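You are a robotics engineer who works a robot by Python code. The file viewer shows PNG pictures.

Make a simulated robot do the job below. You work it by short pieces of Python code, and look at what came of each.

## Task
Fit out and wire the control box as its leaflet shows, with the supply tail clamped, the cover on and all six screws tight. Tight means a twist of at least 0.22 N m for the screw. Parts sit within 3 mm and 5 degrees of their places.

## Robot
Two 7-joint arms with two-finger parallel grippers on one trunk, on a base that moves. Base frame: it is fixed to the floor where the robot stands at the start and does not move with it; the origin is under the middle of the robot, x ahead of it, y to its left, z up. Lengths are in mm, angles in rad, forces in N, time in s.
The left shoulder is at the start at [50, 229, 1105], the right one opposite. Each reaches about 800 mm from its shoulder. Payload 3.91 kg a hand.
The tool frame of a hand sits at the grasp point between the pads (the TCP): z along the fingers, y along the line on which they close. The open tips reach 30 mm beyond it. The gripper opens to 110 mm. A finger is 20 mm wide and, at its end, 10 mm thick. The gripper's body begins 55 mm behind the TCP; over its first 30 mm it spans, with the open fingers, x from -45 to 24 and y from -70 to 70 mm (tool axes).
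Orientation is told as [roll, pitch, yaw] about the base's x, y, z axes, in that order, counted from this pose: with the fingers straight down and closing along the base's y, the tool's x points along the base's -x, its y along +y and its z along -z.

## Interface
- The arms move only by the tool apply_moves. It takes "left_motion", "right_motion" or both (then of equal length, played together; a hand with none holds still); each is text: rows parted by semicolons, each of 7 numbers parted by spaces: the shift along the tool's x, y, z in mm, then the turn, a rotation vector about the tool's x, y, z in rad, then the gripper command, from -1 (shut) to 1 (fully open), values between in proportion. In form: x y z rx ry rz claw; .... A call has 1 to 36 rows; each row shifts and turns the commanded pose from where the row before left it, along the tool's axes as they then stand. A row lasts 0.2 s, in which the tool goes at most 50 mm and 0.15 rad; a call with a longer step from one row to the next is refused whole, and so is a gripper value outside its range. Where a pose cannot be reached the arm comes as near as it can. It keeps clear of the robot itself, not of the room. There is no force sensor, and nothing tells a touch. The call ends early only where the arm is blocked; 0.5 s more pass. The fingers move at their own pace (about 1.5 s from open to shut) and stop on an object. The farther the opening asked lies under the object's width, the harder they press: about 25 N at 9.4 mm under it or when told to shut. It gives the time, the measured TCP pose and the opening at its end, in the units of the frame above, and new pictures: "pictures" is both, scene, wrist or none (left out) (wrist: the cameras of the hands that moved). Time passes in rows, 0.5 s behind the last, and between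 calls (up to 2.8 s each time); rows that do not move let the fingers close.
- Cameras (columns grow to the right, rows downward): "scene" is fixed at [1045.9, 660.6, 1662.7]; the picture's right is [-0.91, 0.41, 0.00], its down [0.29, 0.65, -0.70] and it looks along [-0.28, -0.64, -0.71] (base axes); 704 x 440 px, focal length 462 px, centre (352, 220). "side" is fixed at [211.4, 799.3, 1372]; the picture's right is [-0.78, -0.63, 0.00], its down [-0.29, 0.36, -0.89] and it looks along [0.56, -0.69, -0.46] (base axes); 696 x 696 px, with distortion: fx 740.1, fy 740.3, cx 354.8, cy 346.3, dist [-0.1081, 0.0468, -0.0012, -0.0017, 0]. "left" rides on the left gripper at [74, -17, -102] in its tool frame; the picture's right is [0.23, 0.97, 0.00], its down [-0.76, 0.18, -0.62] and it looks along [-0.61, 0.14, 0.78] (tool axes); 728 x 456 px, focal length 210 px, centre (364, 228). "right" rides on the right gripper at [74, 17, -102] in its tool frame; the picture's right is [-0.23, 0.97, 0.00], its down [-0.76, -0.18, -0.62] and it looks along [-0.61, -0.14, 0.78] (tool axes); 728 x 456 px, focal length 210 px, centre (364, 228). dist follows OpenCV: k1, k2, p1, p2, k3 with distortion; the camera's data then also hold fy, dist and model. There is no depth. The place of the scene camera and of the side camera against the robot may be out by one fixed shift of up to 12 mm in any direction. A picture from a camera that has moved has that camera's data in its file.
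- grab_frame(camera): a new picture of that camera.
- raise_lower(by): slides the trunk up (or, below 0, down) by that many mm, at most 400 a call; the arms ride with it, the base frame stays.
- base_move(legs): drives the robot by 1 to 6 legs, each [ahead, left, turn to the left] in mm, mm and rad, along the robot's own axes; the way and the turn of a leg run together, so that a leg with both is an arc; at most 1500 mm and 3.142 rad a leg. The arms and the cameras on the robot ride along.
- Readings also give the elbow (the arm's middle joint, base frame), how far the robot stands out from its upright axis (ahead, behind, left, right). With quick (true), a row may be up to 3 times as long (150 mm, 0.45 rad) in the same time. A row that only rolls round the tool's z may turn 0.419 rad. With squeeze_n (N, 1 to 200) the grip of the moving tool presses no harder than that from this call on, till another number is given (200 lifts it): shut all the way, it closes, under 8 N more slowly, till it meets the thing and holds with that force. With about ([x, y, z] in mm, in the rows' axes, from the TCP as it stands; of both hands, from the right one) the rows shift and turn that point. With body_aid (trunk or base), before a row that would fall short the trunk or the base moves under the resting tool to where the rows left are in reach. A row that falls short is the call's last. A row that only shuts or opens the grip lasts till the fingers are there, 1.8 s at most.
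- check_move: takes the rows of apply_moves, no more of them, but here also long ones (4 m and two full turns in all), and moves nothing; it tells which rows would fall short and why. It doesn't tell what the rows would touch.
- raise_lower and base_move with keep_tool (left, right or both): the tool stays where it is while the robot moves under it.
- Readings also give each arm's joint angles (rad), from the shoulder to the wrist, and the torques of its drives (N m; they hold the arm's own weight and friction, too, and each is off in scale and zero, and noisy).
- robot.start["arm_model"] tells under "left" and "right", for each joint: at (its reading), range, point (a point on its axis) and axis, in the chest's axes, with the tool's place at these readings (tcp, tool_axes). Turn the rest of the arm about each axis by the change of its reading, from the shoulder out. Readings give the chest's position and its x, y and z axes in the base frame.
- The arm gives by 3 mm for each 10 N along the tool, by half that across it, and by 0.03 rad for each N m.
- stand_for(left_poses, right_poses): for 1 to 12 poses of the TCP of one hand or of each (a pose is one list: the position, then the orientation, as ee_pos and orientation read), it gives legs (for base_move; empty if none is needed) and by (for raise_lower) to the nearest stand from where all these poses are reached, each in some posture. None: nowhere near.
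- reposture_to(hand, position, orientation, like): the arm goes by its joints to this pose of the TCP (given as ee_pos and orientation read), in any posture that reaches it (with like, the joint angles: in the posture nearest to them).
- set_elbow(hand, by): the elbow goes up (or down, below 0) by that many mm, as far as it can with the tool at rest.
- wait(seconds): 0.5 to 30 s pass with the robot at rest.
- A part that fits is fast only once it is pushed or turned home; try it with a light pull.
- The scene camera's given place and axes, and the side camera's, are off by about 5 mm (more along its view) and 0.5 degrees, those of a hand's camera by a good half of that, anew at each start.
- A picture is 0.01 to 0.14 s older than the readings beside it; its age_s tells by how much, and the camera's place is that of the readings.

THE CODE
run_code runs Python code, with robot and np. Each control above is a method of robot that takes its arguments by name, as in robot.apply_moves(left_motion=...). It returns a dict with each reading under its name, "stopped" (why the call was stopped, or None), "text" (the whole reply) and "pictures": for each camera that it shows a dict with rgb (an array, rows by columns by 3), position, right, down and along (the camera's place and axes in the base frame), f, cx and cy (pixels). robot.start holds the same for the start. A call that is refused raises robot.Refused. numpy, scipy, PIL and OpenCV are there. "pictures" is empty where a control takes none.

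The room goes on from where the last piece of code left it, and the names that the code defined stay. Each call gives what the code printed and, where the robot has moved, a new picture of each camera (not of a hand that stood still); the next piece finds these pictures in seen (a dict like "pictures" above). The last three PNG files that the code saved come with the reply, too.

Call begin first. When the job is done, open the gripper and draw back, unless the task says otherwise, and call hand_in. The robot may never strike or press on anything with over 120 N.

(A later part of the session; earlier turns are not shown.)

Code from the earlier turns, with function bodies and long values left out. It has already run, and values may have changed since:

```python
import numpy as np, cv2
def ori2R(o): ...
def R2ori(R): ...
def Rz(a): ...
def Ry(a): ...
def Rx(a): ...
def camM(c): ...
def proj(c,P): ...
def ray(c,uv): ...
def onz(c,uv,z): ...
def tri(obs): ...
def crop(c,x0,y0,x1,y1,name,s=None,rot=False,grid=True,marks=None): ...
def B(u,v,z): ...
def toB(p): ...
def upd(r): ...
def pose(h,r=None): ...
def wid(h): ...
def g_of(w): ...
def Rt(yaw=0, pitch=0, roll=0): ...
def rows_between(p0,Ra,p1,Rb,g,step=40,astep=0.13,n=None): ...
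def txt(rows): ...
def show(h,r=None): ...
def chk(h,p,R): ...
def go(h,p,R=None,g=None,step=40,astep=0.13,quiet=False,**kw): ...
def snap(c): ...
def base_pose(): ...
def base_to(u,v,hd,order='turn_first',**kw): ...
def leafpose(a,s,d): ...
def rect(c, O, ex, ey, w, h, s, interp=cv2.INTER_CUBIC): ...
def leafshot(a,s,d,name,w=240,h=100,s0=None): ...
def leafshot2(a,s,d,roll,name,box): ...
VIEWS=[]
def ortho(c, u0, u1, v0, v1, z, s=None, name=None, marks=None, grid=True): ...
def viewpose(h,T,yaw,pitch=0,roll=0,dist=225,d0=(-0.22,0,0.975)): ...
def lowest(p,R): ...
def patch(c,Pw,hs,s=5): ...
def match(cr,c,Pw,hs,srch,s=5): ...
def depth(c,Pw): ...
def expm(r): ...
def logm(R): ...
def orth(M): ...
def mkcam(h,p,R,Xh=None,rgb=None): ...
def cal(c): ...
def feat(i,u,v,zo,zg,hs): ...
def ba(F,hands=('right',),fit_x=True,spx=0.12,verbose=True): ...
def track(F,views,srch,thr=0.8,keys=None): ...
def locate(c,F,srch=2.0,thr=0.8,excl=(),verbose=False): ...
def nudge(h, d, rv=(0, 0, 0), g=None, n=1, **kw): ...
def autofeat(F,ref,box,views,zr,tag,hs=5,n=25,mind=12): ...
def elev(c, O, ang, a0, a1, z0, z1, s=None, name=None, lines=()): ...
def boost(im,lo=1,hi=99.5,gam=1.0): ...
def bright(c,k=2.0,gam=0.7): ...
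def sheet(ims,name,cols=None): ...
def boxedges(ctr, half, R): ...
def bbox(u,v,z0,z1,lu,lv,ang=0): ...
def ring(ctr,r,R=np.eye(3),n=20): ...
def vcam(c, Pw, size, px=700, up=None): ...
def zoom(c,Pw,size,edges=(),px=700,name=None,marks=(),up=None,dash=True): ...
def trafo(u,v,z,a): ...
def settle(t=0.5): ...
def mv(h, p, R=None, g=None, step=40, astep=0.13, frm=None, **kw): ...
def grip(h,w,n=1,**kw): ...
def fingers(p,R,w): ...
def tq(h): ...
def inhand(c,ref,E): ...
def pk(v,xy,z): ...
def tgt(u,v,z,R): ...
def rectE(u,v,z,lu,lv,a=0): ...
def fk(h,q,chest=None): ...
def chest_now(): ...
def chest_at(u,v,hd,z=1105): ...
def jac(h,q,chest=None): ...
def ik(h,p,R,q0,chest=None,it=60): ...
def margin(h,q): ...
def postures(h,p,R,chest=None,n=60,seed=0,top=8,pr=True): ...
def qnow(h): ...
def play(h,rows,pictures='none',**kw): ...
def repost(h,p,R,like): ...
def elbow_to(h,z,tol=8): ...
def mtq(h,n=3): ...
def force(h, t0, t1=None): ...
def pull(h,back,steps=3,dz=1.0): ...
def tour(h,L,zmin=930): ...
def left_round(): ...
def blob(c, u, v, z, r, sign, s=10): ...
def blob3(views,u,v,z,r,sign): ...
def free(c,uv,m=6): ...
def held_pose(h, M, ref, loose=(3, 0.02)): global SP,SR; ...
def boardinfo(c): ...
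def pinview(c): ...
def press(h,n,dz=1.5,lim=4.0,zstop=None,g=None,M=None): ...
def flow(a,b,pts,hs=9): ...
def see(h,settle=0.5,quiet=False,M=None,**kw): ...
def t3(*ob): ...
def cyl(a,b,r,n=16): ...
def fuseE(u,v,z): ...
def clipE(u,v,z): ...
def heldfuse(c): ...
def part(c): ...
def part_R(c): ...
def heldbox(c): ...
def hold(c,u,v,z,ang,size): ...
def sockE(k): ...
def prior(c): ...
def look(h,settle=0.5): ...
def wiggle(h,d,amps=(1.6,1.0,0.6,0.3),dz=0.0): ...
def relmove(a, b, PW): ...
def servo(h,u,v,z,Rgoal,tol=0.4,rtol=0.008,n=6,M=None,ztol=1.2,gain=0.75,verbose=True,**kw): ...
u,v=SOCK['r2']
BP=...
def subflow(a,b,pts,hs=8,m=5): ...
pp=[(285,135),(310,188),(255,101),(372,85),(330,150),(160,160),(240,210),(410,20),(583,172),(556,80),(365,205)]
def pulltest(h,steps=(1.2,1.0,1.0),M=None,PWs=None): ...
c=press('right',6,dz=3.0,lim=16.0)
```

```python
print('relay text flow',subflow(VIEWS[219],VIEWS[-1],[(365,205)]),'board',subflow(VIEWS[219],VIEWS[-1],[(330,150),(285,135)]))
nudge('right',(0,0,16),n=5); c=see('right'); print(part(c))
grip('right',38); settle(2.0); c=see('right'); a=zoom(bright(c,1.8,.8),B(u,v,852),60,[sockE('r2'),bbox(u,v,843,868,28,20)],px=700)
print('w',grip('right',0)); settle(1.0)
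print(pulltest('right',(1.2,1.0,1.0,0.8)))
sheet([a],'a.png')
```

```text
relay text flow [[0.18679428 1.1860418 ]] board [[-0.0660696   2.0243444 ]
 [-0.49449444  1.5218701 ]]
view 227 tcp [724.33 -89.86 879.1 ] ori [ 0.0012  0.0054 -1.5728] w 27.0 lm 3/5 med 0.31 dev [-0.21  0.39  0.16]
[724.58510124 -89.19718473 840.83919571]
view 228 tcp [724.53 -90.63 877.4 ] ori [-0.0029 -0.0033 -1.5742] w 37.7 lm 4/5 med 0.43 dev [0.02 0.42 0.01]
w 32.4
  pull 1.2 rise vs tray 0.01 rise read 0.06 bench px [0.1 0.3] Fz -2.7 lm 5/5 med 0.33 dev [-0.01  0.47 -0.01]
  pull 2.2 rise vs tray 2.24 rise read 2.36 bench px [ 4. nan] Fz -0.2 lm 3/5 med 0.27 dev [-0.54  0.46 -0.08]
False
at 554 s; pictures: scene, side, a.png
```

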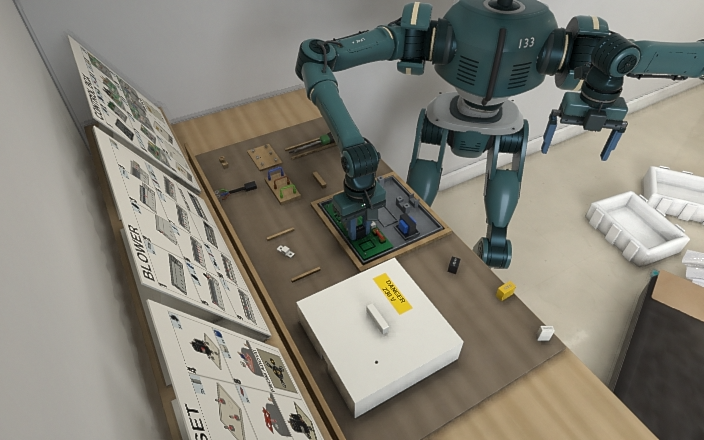

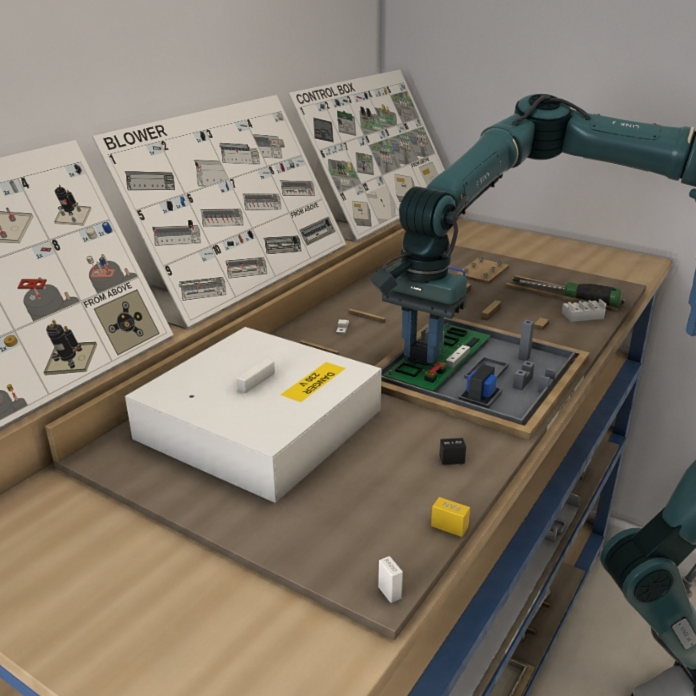

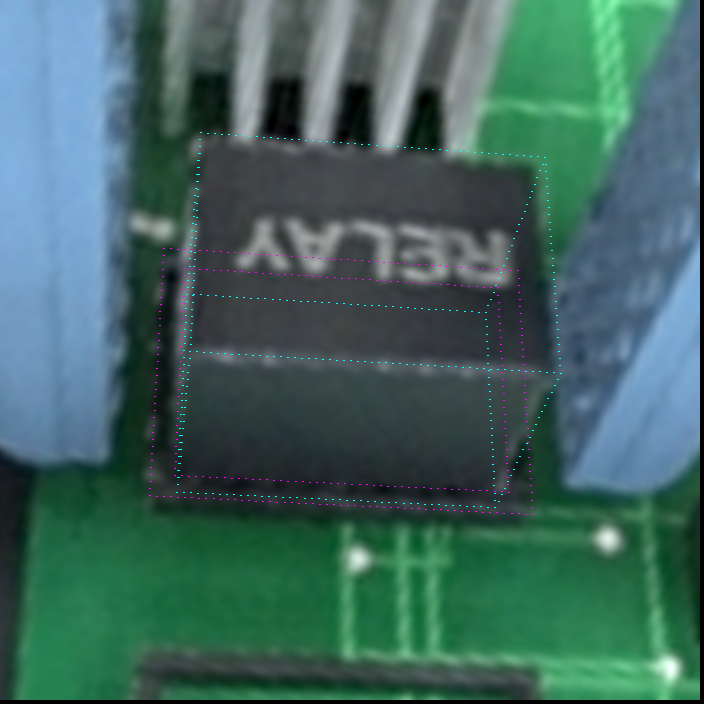

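```python
grip('right',38); nudge('right',(0,0,4.5),n=2); c=see('right')
print('w',grip('right',0)); settle(1.0); c=see('right')
print(pulltest('right',(1.2,1.0,1.0,0.8)))
```

```text
view 232 tcp [724.77 -89.76 881.71] ori [-0.0019 -0.0025 -1.573 ] w 37.9 lm 5/6 med 0.13 dev [-0.83  0.36  0.06]
w 27.3
view 233 tcp [724.44 -89.86 882.02] ori [-0.0005 -0.0026 -1.5732] w 27.3 lm 5/6 med 0.29 dev [-0.77  0.42  0.28]
  pull 1.2 rise vs tray -0.04 rise read 0.0 bench px [0.1 0.1] Fz -2.9 lm 5/6 med 0.29 dev [-0.82  0.41  0.22]
  pull 2.2 rise vs tray 0.02 rise read 0.15 bench px [0.3 0.5] Fz -5.1 lm 5/6 med 0.28 dev [-0.78  0.43  0.14]
  pull 3.2 rise vs tray 0.0 rise read 0.35 bench px [2.1 1.1] Fz -5.5 lm 5/6 med 0.38 dev [-0.57 -0.01 -0.08]
  pull 4.0 rise vs tray 0.11 rise read 0.79 bench px [2.9 nan] Fz -6.6 lm 5/6 med 0.27 dev [-0.51 -0.01 -0.42]
True
at 569 s; pictures: scene, side
```

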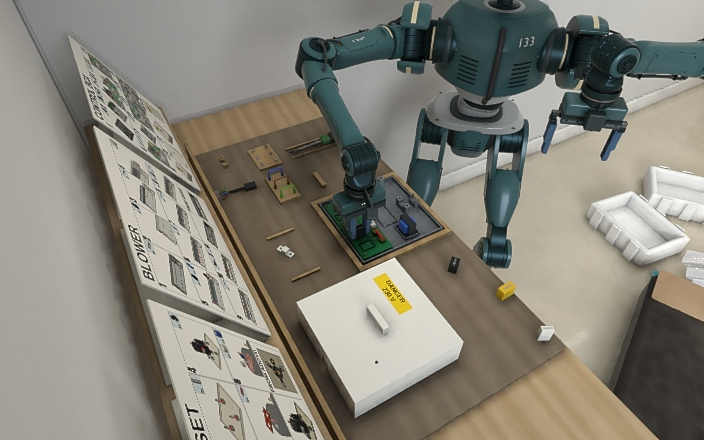

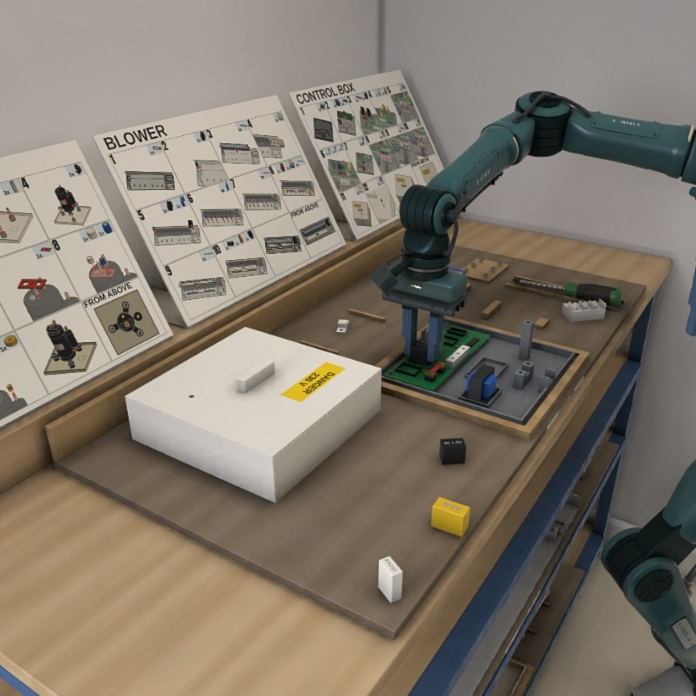

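```python
pp=[(330,150),(285,135),(160,160),(240,210),(195,250),(400,42),(410,20),(583,172),(556,80)]
print('board,board,trafo,tray,tray,tray corner | frame,bench,bench'); print(subflow(VIEWS[234],VIEWS[238],pp).round(2).tolist())
grip('right',38); nudge('right',(0,0,35),n=4); nudge('right',(0,0,25))
Rr=Rt(-np.pi/2)
mv('right',B(612.5,-52.3,935),Rr,g=g_of(50)); c=see('right')
mv('right',B(612.5,-52.3,905),Rr,frm=c,step=12); c=see('right')
mv('right',B(612.5,-52.3,878),Rr,frm=c,step=10); c=see('right')
print('w',grip('right',0)); settle(1.0)
HELD=dict(off=np.array([0,0,42.]))
n3=len(VIEWS)
print(pulltest('right',(1.5,1.5,1.0,1.0)))
print(subflow(VIEWS[n3],VIEWS[-1],[(365,215),(330,165),(460,135),(570,105),(245,160),(205,138),(680,10),(640,255)]).round(2).tolist())
```

```text
board,board,trafo,tray,tray,tray corner | frame,bench,bench
[[-1.0, -3.240000009536743], [-0.009999999776482582, -0.05999999865889549], [0.3499999940395355, -0.2800000011920929], [0.12999999523162842, -0.25], [0.23000000417232513, -0.3100000023841858], [0.03999999910593033, -0.029999999329447746], [-0.1599999964237213, 0.44999998807907104], [-2.559999942779541, -1.0700000524520874], [-2.5399999618530273, -0.03999999910593033]]
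view 239 tcp [609.58 -54.82 936.14] ori [-0.0031 -0.0014 -1.5732] w 49.6 lm 10/11 med 0.18 dev [-0.29  0.05  0.39]
view 240 tcp [613.23 -52.49 904.67] ori [ 0.0018  0.0045 -1.5643] w 49.6 lm 8/10 med 0.30 dev [-0.34 -0.14 -0.39]
view 241 tcp [613.21 -51.13 877.17] ori [ 0.0033 -0.0034 -1.5712] w 49.6 lm 6/7 med 0.31 dev [-0.2   0.56 -0.08]
w 33.6
  pull 1.5 rise vs tray -0.0 rise read 0.05 bench px [0.1 0. ] Fz -2.0 lm 5/6 med 0.27 dev [-0.77 -0.57  0.22]
  pull 3.0 rise vs tray 0.73 rise read 1.1 bench px [0.9 1. ] Fz -4.6 lm 5/6 med 0.22 dev [-0.39  0.04 -0.11]
  pull 4.0 rise vs tray 0.72 rise read 0.66 bench px [1.2 1.4] Fz -4.8 lm 4/6 med 0.21 dev [-0.34  0.23  0.33]
  pull 5.0 rise vs tray 3.71 rise read 3.7 bench px [nan 3.6] Fz -2.4 lm 7/7 med 0.13 dev [-0.37  0.77  0.28]
False
[[-0.02, -0.06], [0.1, -2.7], [-2.93, -1.7], [nan, nan], [1.86, -3.01], [2.01, -3.06], [nan, nan], [-3.29, -3.01]]
at 589 s; pictures: scene, right, side
```

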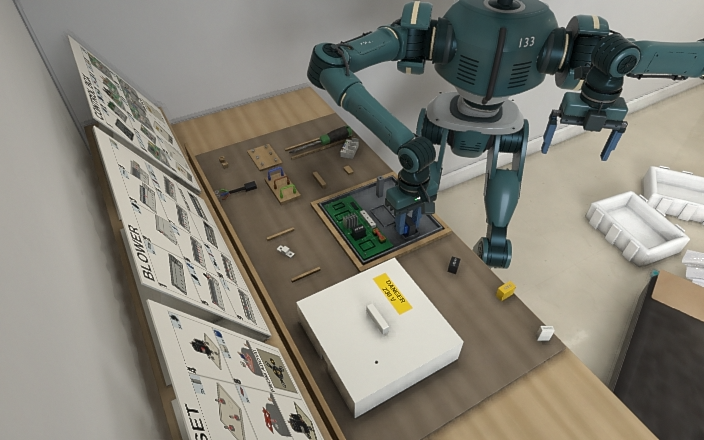

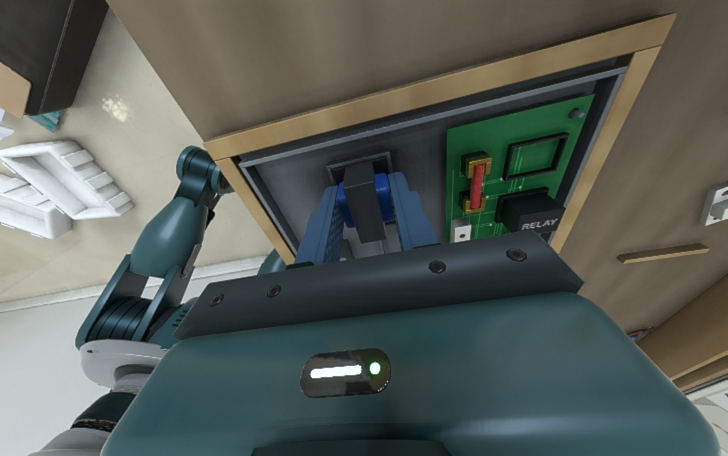

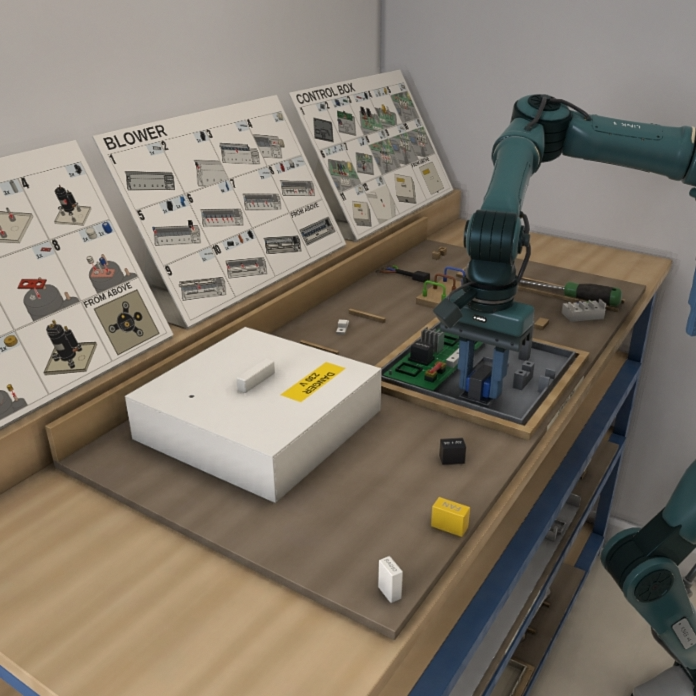

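```python
c=see('right'); print(part(c))
c=press('right',6,dz=2.5,lim=11.5)
settle(1.0)
```

```text
view 247 tcp [612.63 -50.91 877.16] ori [ 0.0021 -0.0016 -1.5693] w 33.6 lm 7/8 med 0.30 dev [-0.7   0.02 -0.06]
[612.72119108 -50.97890176 835.16246025]
cmd -2.5 lag 2.5 part [612.64 -50.85 835.34] ori [ 0.002 -0.001 -1.569] F [ 0.1 -0.   2.9] w 33.6
cmd -5.0 lag 4.8 part [612.73 -50.91 835.15] ori [ 0.002 -0.002 -1.569] F [ 0.2 -0.9  6.9] w 33.6
cmd -7.5 lag 7.3 part [612.73 -50.92 835.17] ori [ 0.002 -0.001 -1.569] F [ 0.2 -2.1 12.1] w 33.6
cmd -10.0 lag 9.9 part [612.69 -50.77 835.23] ori [ 0.003 -0.    -1.569] F [ 0.6 -3.1 15.9] w 33.5
cmd -12.5 lag 11.3 part [612.7  -50.06 834.09] ori [ 0.004  0.007 -1.57 ] F [ 1.4 -3.9 19.7] w 33.4
cmd -15.0 lag 13.6 part [612.71 -50.13 833.92] ori [ 0.004  0.007 -1.57 ] F [ 1.5 -4.1 23.2] w 33.3
at 597 s; pictures: scene, side
```

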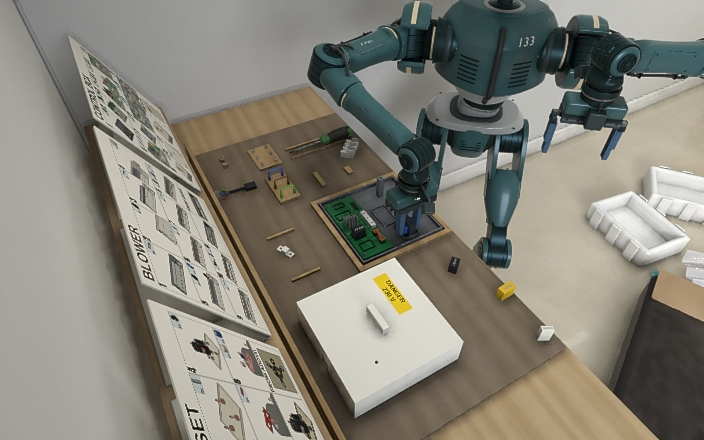

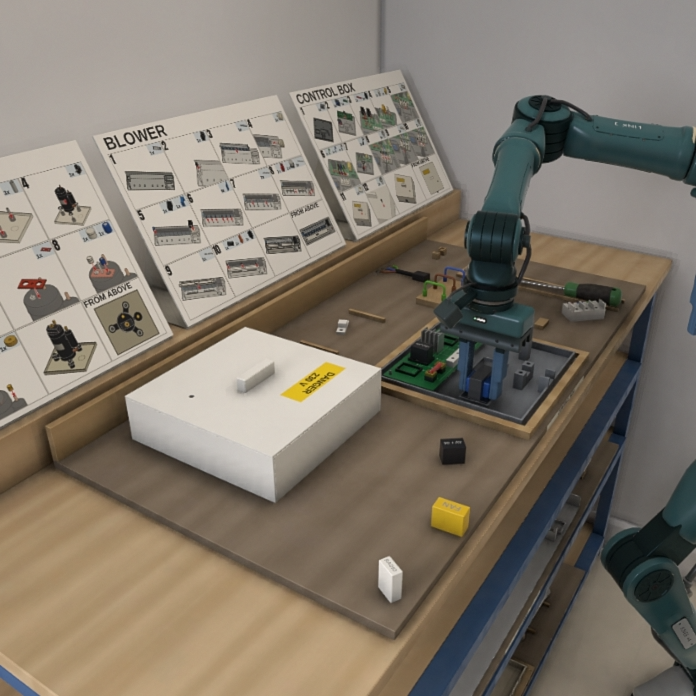

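```python
print('trafo vs hand, rim vs hand',subflow(VIEWS[247],VIEWS[-1],[(365,190),(330,165)]))
nudge('right',(0,0,13.4),n=5)
n3=len(VIEWS)
print(pulltest('right',(1.0,1.0,1.0,1.0,1.0,1.0)))
```

```text
trafo vs hand, rim vs hand [[-2.6917243   2.0358238 ]
 [ 0.01695013  1.7233672 ]]
  pull 1.0 rise vs tray 0.0 rise read 0.0 bench px [0.1 0.1] Fz -0.3 lm 6/6 med 0.13 dev [-1.    0.12 -0.33]
  pull 2.0 rise vs tray -0.1 rise read 0.04 bench px [0.5 0.3] Fz -1.3 lm 6/6 med 0.22 dev [-1.04  0.01 -0.48]
  pull 3.0 rise vs tray 0.53 rise read 0.75 bench px [0.3 0.6] Fz -2.9 lm 5/6 med 0.23 dev [-0.63  0.45 -0.55]
  pull 4.0 rise vs tray 1.96 rise read 2.09 bench px [3.1 1.7] Fz -2.1 lm 5/6 med 0.23 dev [-0.63  0.62 -0.47]
False
at 609 s; pictures: scene, side
```

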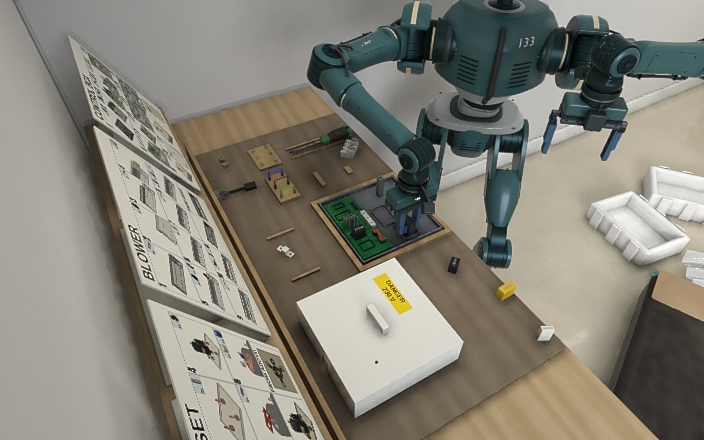

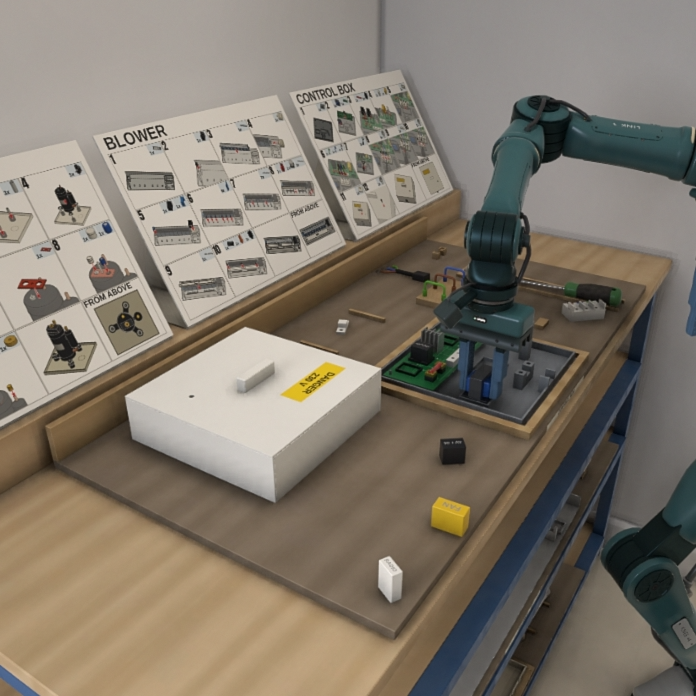

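```python
nudge('right',(0,0,-1)); grip('right',48); settle(1.0); cpre=see('right')
nudge('right',(0,0,40),n=4); grip('right',0); c=see('right')
mv('right',B(612.5,-52.0,908),Rr,frm=c,step=6)
HELD=dict(off=np.array([0,0,30.]))
n3=len(VIEWS)
c=press('right',14,dz=2.0,lim=19)
```

```text
view 260 tcp [613.72 -51.78 874.59] ori [ 0.0019 -0.     -1.5697] w 47.6 lm 6/7 med 0.38 dev [-0.76 -0.05  0.22]
view 261 tcp [613.29 -51.91 914.44] ori [ 0.0019  0.001  -1.5704] w 0.0 lm 11/11 med 0.24 dev [-0.33  0.28 -0.15]
cmd -2.0 lag -0.2 part [613.12 -51.24 876.16] ori [ 0.001  0.001 -1.569] F [ 0.7 -0.6  0. ] w 0.0
cmd -4.0 lag 1.4 part [613.35 -50.51 875.81] ori [ 0.001  0.002 -1.571] F [ 1.2 -0.1  2.7] w 0.0
cmd -6.0 lag 3.4 part [613.35 -50.37 875.82] ori [ 0.003  0.004 -1.572] F [ 1.3 -0.   5.6] w 0.0
cmd -8.0 lag 5.3 part [613.36 -50.5  875.72] ori [ 0.001  0.    -1.571] F [ 1.6 -0.2 10.3] w 0.0
cmd -10.0 lag 7.2 part [613.39 -50.59 875.56] ori [ 0.003  0.001 -1.571] F [ 1.6 -2.  14.4] w 0.0
cmd -12.0 lag 9.2 part [613.31 -50.51 875.61] ori [ 0.005  0.003 -1.571] F [ 2.9 -0.6 17.5] w 0.0
cmd -14.0 lag 11.2 part [613.32 -50.5  875.59] ori [ 0.005  0.003 -1.571] F [ 2.8 -2.1 21.2] w 0.0
cmd -16.0 lag 13.2 part [613.31 -50.52 875.58] ori [ 0.005  0.002 -1.571] F [ 1.9 -4.2 24.7] w 0.0
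cmd -18.0 lag 15.2 part [613.31 -50.52 875.58] ori [ 0.005  0.002 -1.57 ] F [ 1.8 -5.7 28.6] w 0.0
cmd -20.0 lag 17.3 part [613.31 -50.43 875.65] ori [ 0.006  0.002 -1.571] F [ 2.4 -5.3 31.7] w 0.0
cmd -22.0 lag 19.4 part [613.26 -50.43 875.75] ori [ 0.006  0.002 -1.57 ] F [ 2.4 -6.4 33.8] w 0.0
at 627 s; pictures: scene, right, side
```

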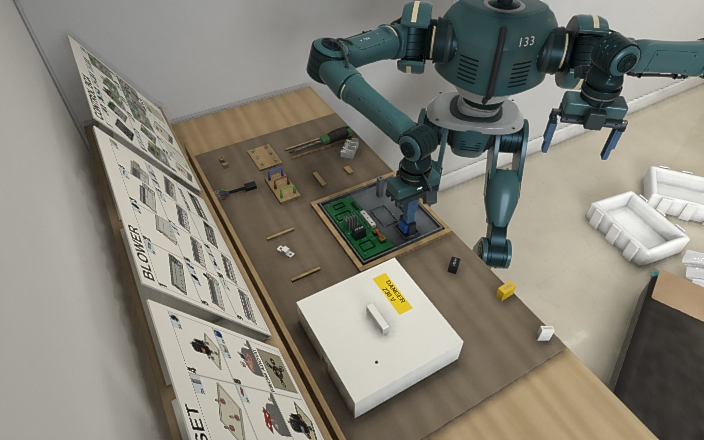

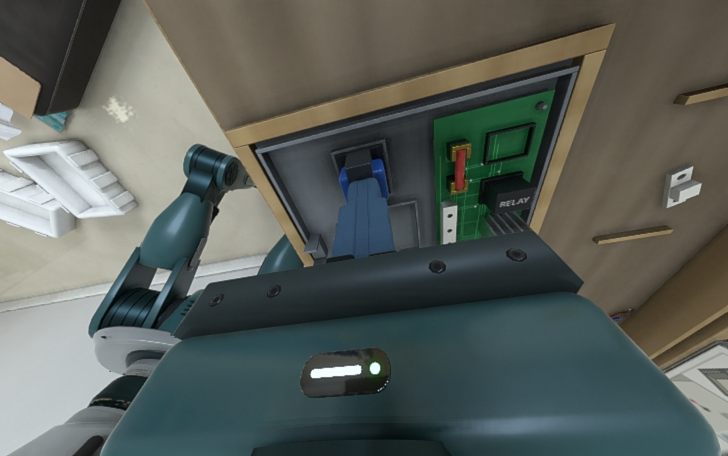

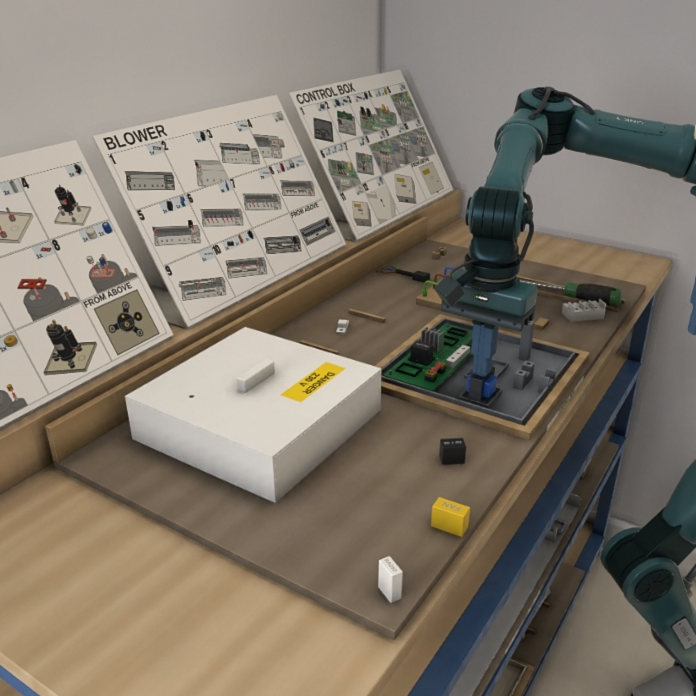

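```python
nudge('right',(0,0,26),n=6); grip('right',48)
HELD=dict(off=np.array([0,0.15,42.]))
c=servo('right',612.6,-52,850,Rr,tol=0.5); c=servo('right',612.6,-52,836,Rr,tol=0.3)
ortho(bright(c,1.8,.8),585,640,-80,-20,875.5,s=14,name='a.png')
print('w',grip('right',0,squeeze_n=15)); settle(1.0); c2=see('right'); print(part(c),part(c2))
n3=len(VIEWS)
print(pulltest('right',(1.0,1.0,1.0,1.0,1.0,1.0)))
```

```text
servo it 2 err [-0.01 -0.34  0.59] [ 0.0039 -0.0009 -0.0006] lm 7/8 med 0.19 dev [0.08 0.49 0.  ]
  servo it 5 err [ 0.49  0.53 -0.07] [ 0.0042 -0.0024 -0.0013] lm 6/7 med 0.41 dev [0.29 0.13 0.3 ]
w 33.8
view 284 tcp [612.44 -52.3  878.08] ori [-0.0015 -0.004  -1.5701] w 33.7 lm 7/8 med 0.42 dev [0.32 0.22 0.21]
[612.11222118 -52.53223469 836.07369967] [612.52486476 -52.46517388 836.07823087]
  pull 1.0 rise vs tray 0.0 rise read 0.0 bench px [0. 0.] Fz -2.3 lm 7/8 med 0.37 dev [0.31 0.25 0.25]
  pull 2.0 rise vs tray 2.25 rise read 2.4 bench px [nan 1.5] Fz -1.8 lm 7/8 med 0.28 dev [0.36 0.19 0.09]
False
at 649 s; pictures: scene, right, side, a.png
```

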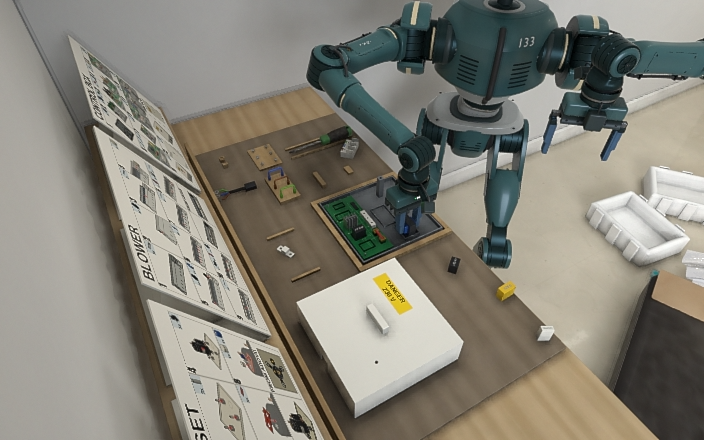

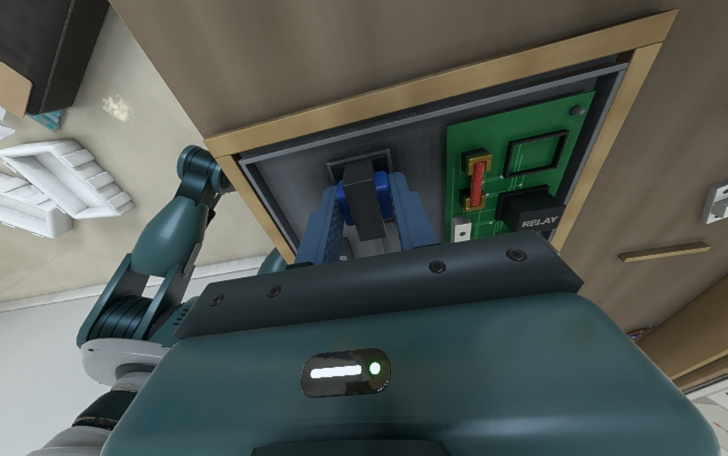

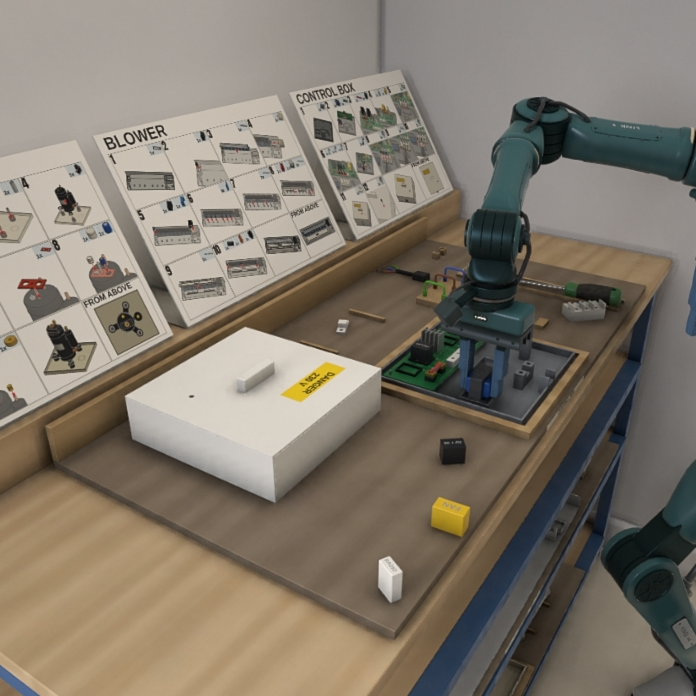

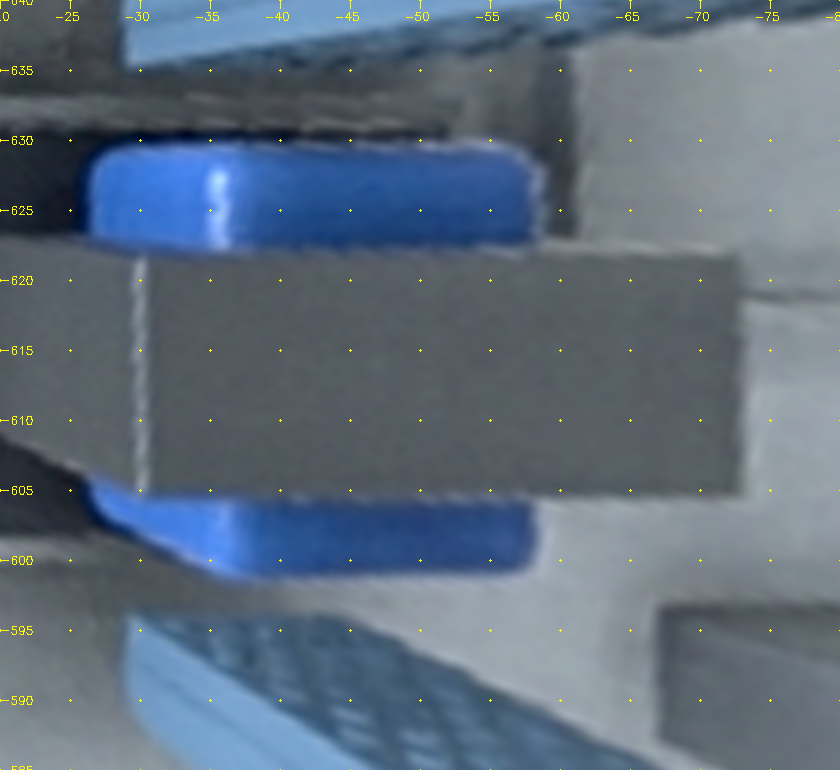

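```python
nudge('right',(0,0,-4),n=2); settle(); nudge('right',(0,0,3)); grip('right',48,squeeze_n=200)
nudge('right',(0,0,45),n=4); c=see('right'); zoom(bright(c,1.8,.8),B(650,-60,850),170,name='a.png',px=900)
nudge('right',(20,-60,120),n=4); settle()
base_to(168,-90,0.0,order='move_first'); base_to(210,-90,0.0)
mv('right',B(600,-470,1040),Rt(-1.0)); settle(); show('right'); show('left')
```

```text
view 288 tcp [613.06 -52.59 921.68] ori [-0.0016 -0.0032 -1.5708] w 47.7 lm 9/10 med 0.16 dev [-0.7   0.67 -0.41]
base uv [168.7 -95.2] hd -0.001 stop None out [555.0, 295.0, 489.0, 502.0] chest [ 177.  -76. 1111.]
base uv [210.6 -88.9] hd 0.001 stop None out [556.0, 295.0, 489.0, 502.0] chest [ 219.  -66. 1111.]
right uvz [ 597.9 -471.5 1039.4] ori [-0.003 -0.001 -0.996] w 47.7 q [ 1.95  1.33 -1.62  1.89 -1.38  1.84 -1.56] el [ 350. -615. 1144.] t 663.7 stop None
left uvz [ 614.4   80.9 1078.6] ori [ 0.002 -0.003 -0.004] w 109.6 q [ 2.04  0.76 -1.63  1.88 -1.17  1.72 -2.01] el [ 473.  339. 1217.] t 663.7 stop None
at 664 s; pictures: scene, right, left, side, a.png
```

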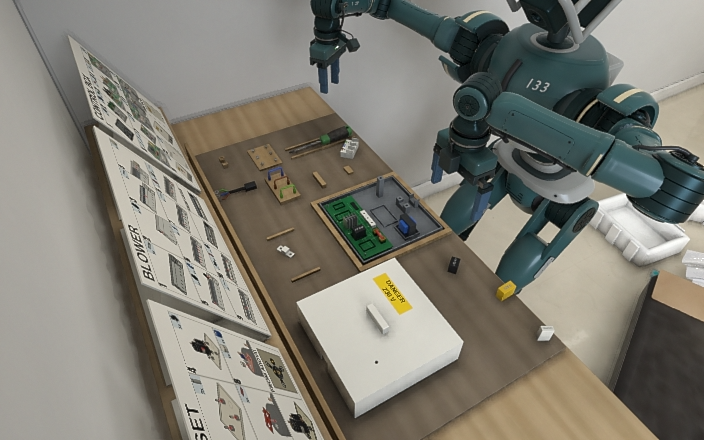

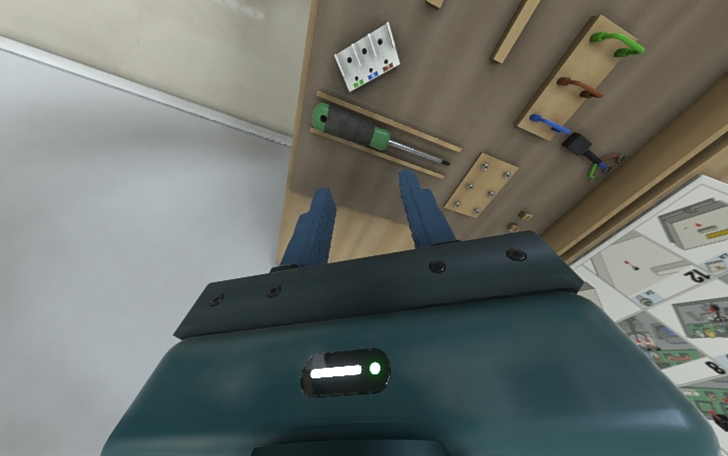

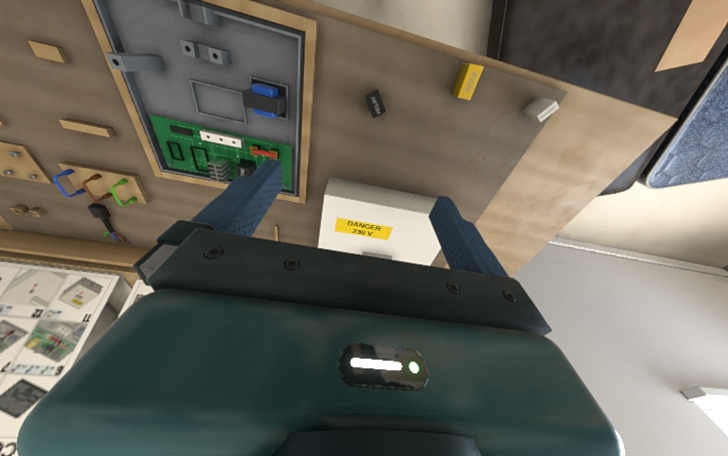

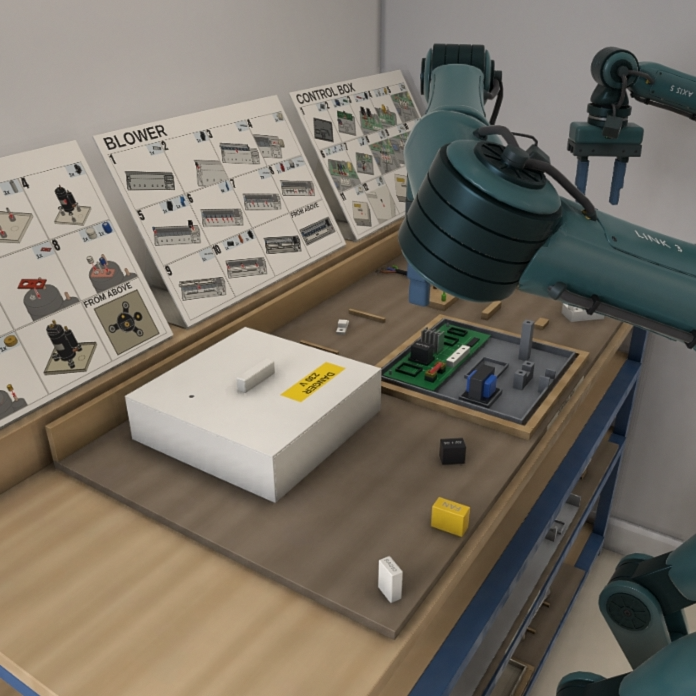

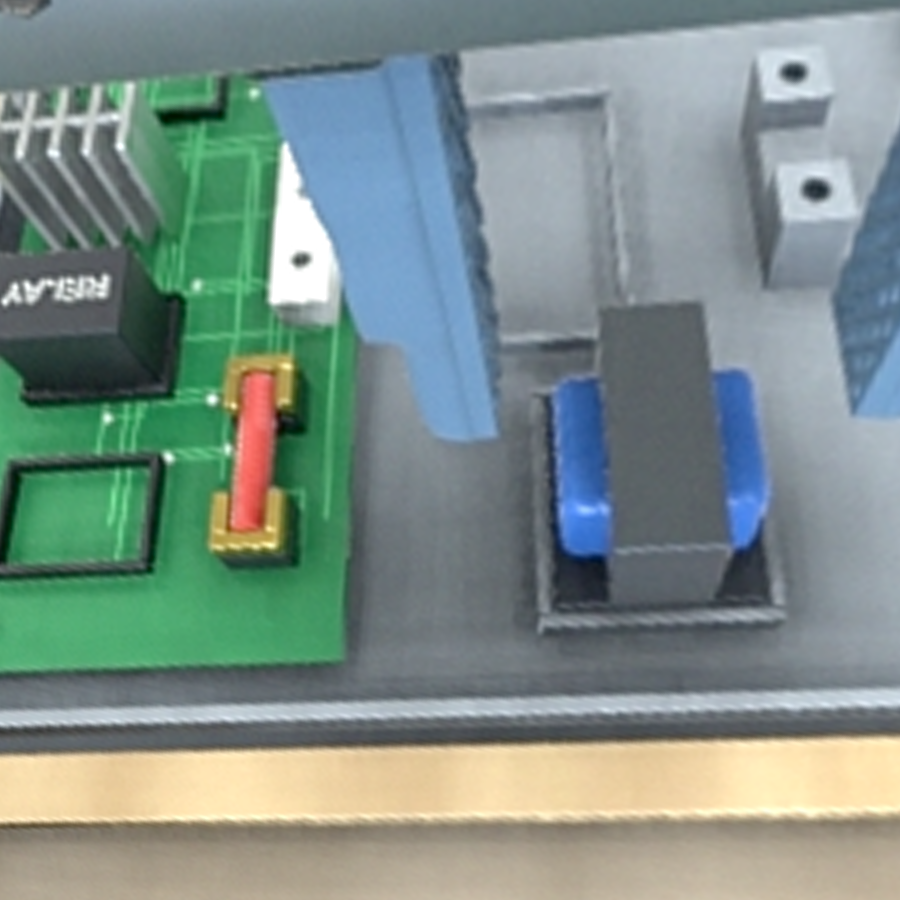

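```python
n4=len(VIEWS)
mv('left',B(640,105,925),Rt(0),g=g_of(44)); look('left')
mv('left',B(593,135,925),Rt(1.57)); look('left')
mv('left',B(560,215,930),Rt(0.3)); look('left')
mv('left',B(535,225,930),Rt(1.57)); look('left')
mv('left',B(570,325,930),Rt(0.3)); look('left')
mv('left',B(545,335,930),Rt(1.3)); look('left')
V6=list(range(n4,n4+6))
sheet([ortho(bright(cal(i),1.8,.8),568,618,77,127,855.5,s=12) for i in V6[:2]],'a.png')
sheet([ortho(bright(cal(i),1.0,1),508,558,180,230,857,s=12) for i in V6[2:4]],'b.png')
sheet([ortho(bright(cal(i),0.9,1.2),520,570,298,348,857,s=12) for i in V6[4:6]],'c.png')
```

```text
at 683 s; pictures: scene, left, side, a.png, b.png, c.png
```

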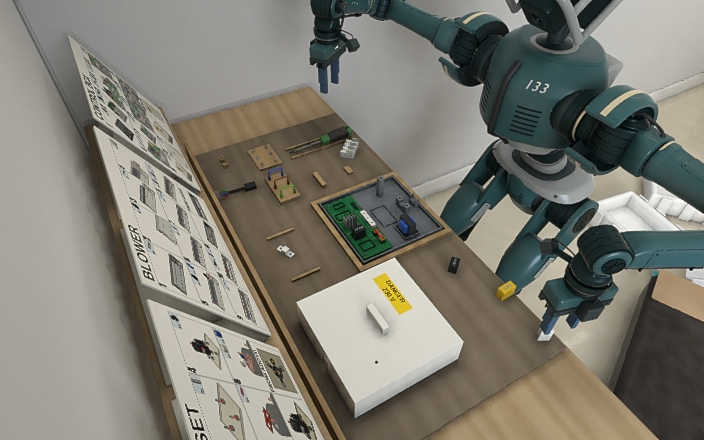

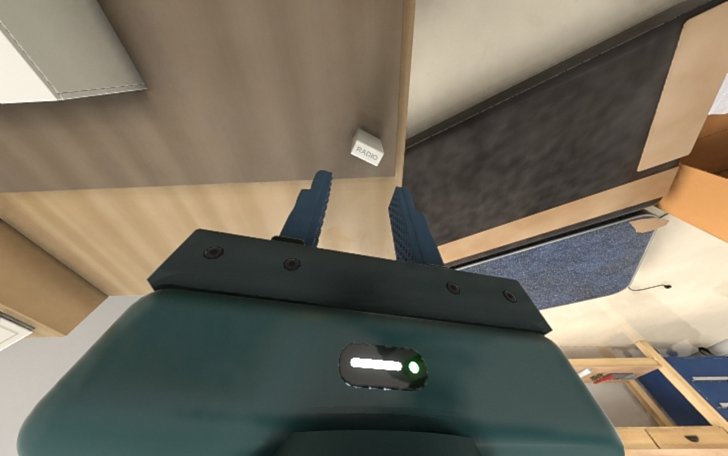

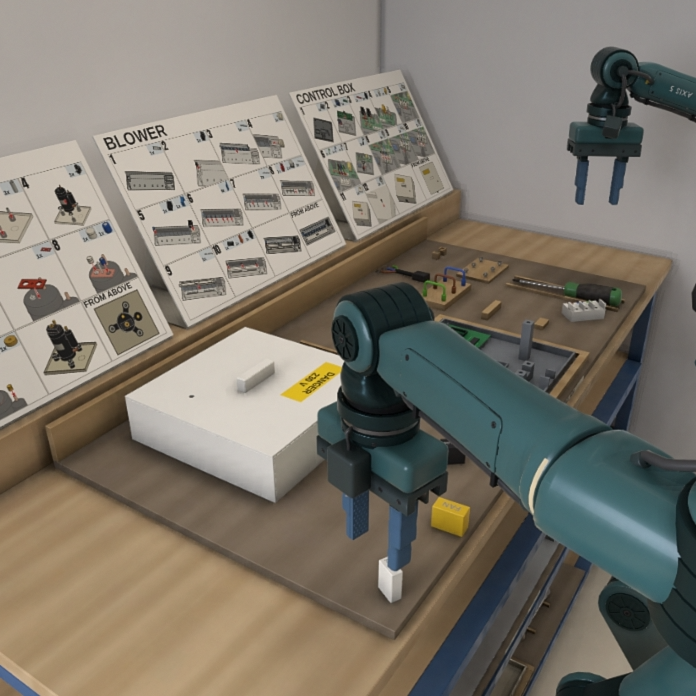

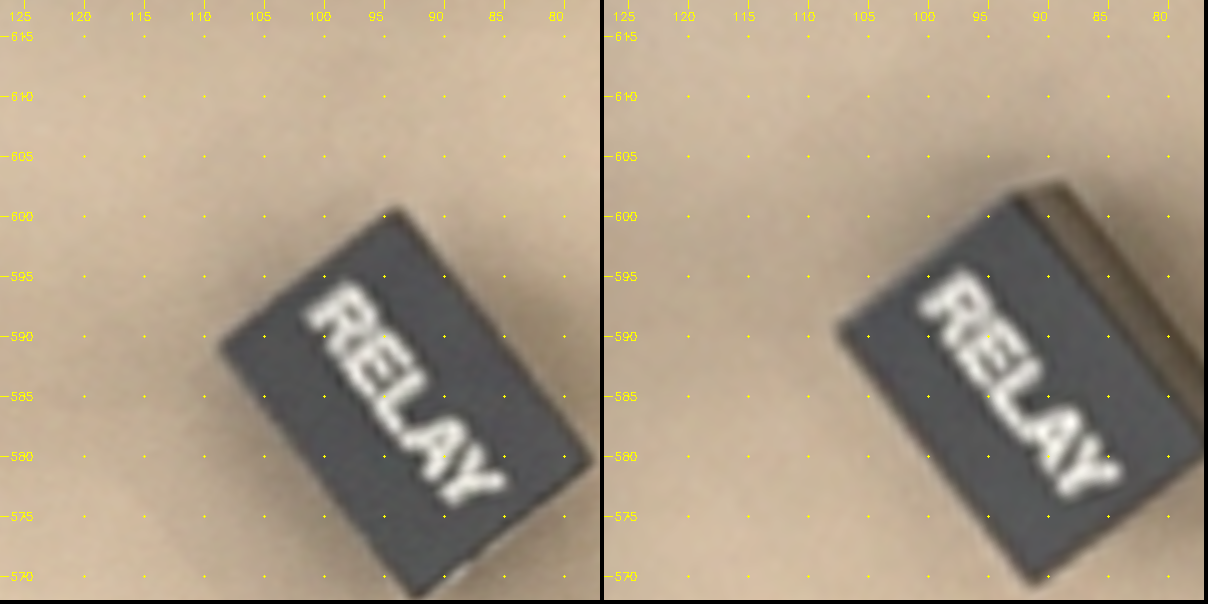

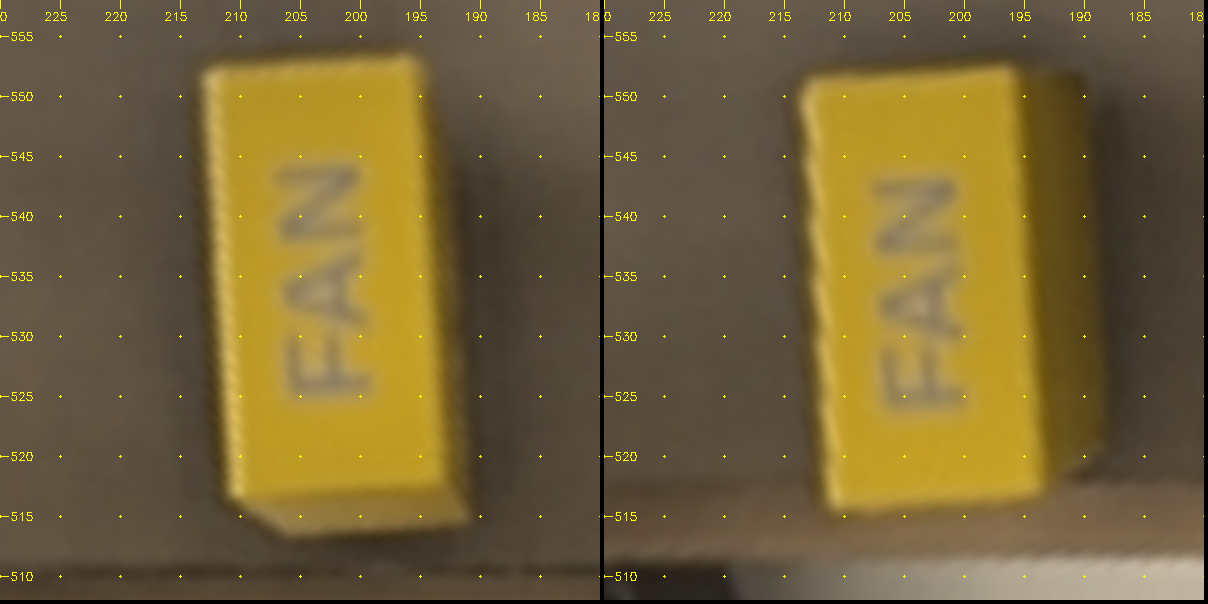

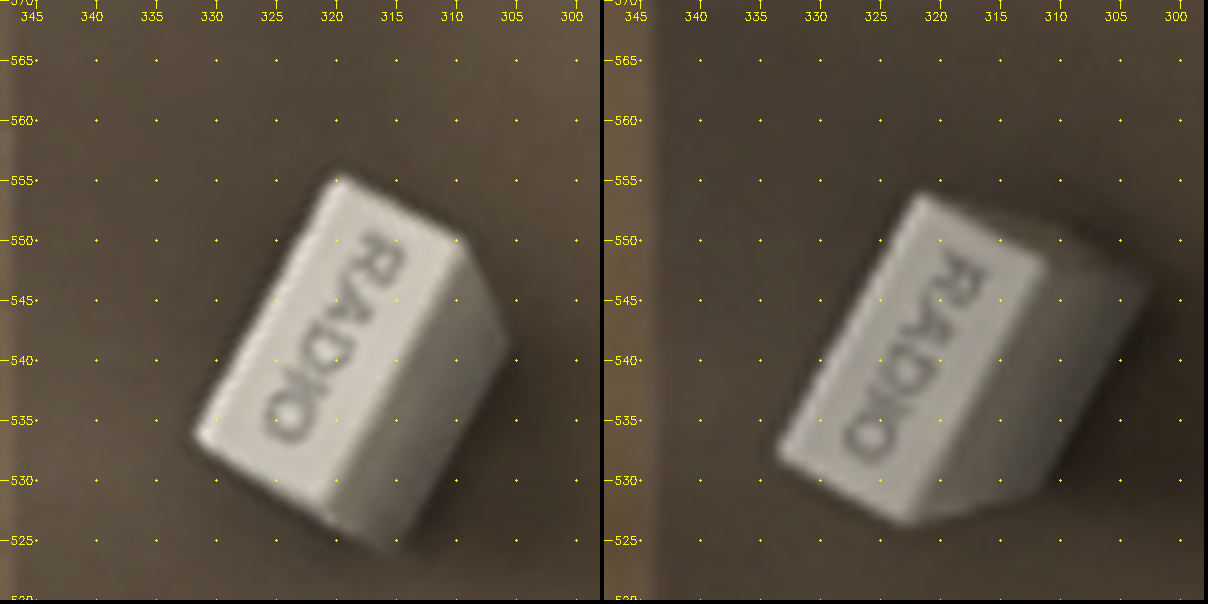

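```python
ZL=830.7
ang=0.654; Rg=Rt(ang+np.pi/2)
mv('left',B(584.9,92.6,930),Rg,g=g_of(44)); mv('left',B(584.9,92.6,900),Rg,step=15); settle(0.7); cb=see('left',M={}); show('left')
zoom(bright(cb,1.8,.8),B(584.9,92.6,845),60,[bbox(584.9,92.6,ZL,ZL+25,28,20,ang)],px=800,name='a.png');
```

```text
locate: no landmarks
view 295 tcp [584.29  91.85 900.9 ] ori [-0.0026  0.0013  2.2191] w 43.7 
left uvz [584.7  92.1 899.7] ori [-0.002  0.001  2.22 ] w 43.7 q [ 1.67  0.88 -1.74  2.14 -1.58  1.45  0.32] el [ 472.  369. 1126.] t 688.1 stop None
at 688 s; pictures: scene, left, side, a.png
```

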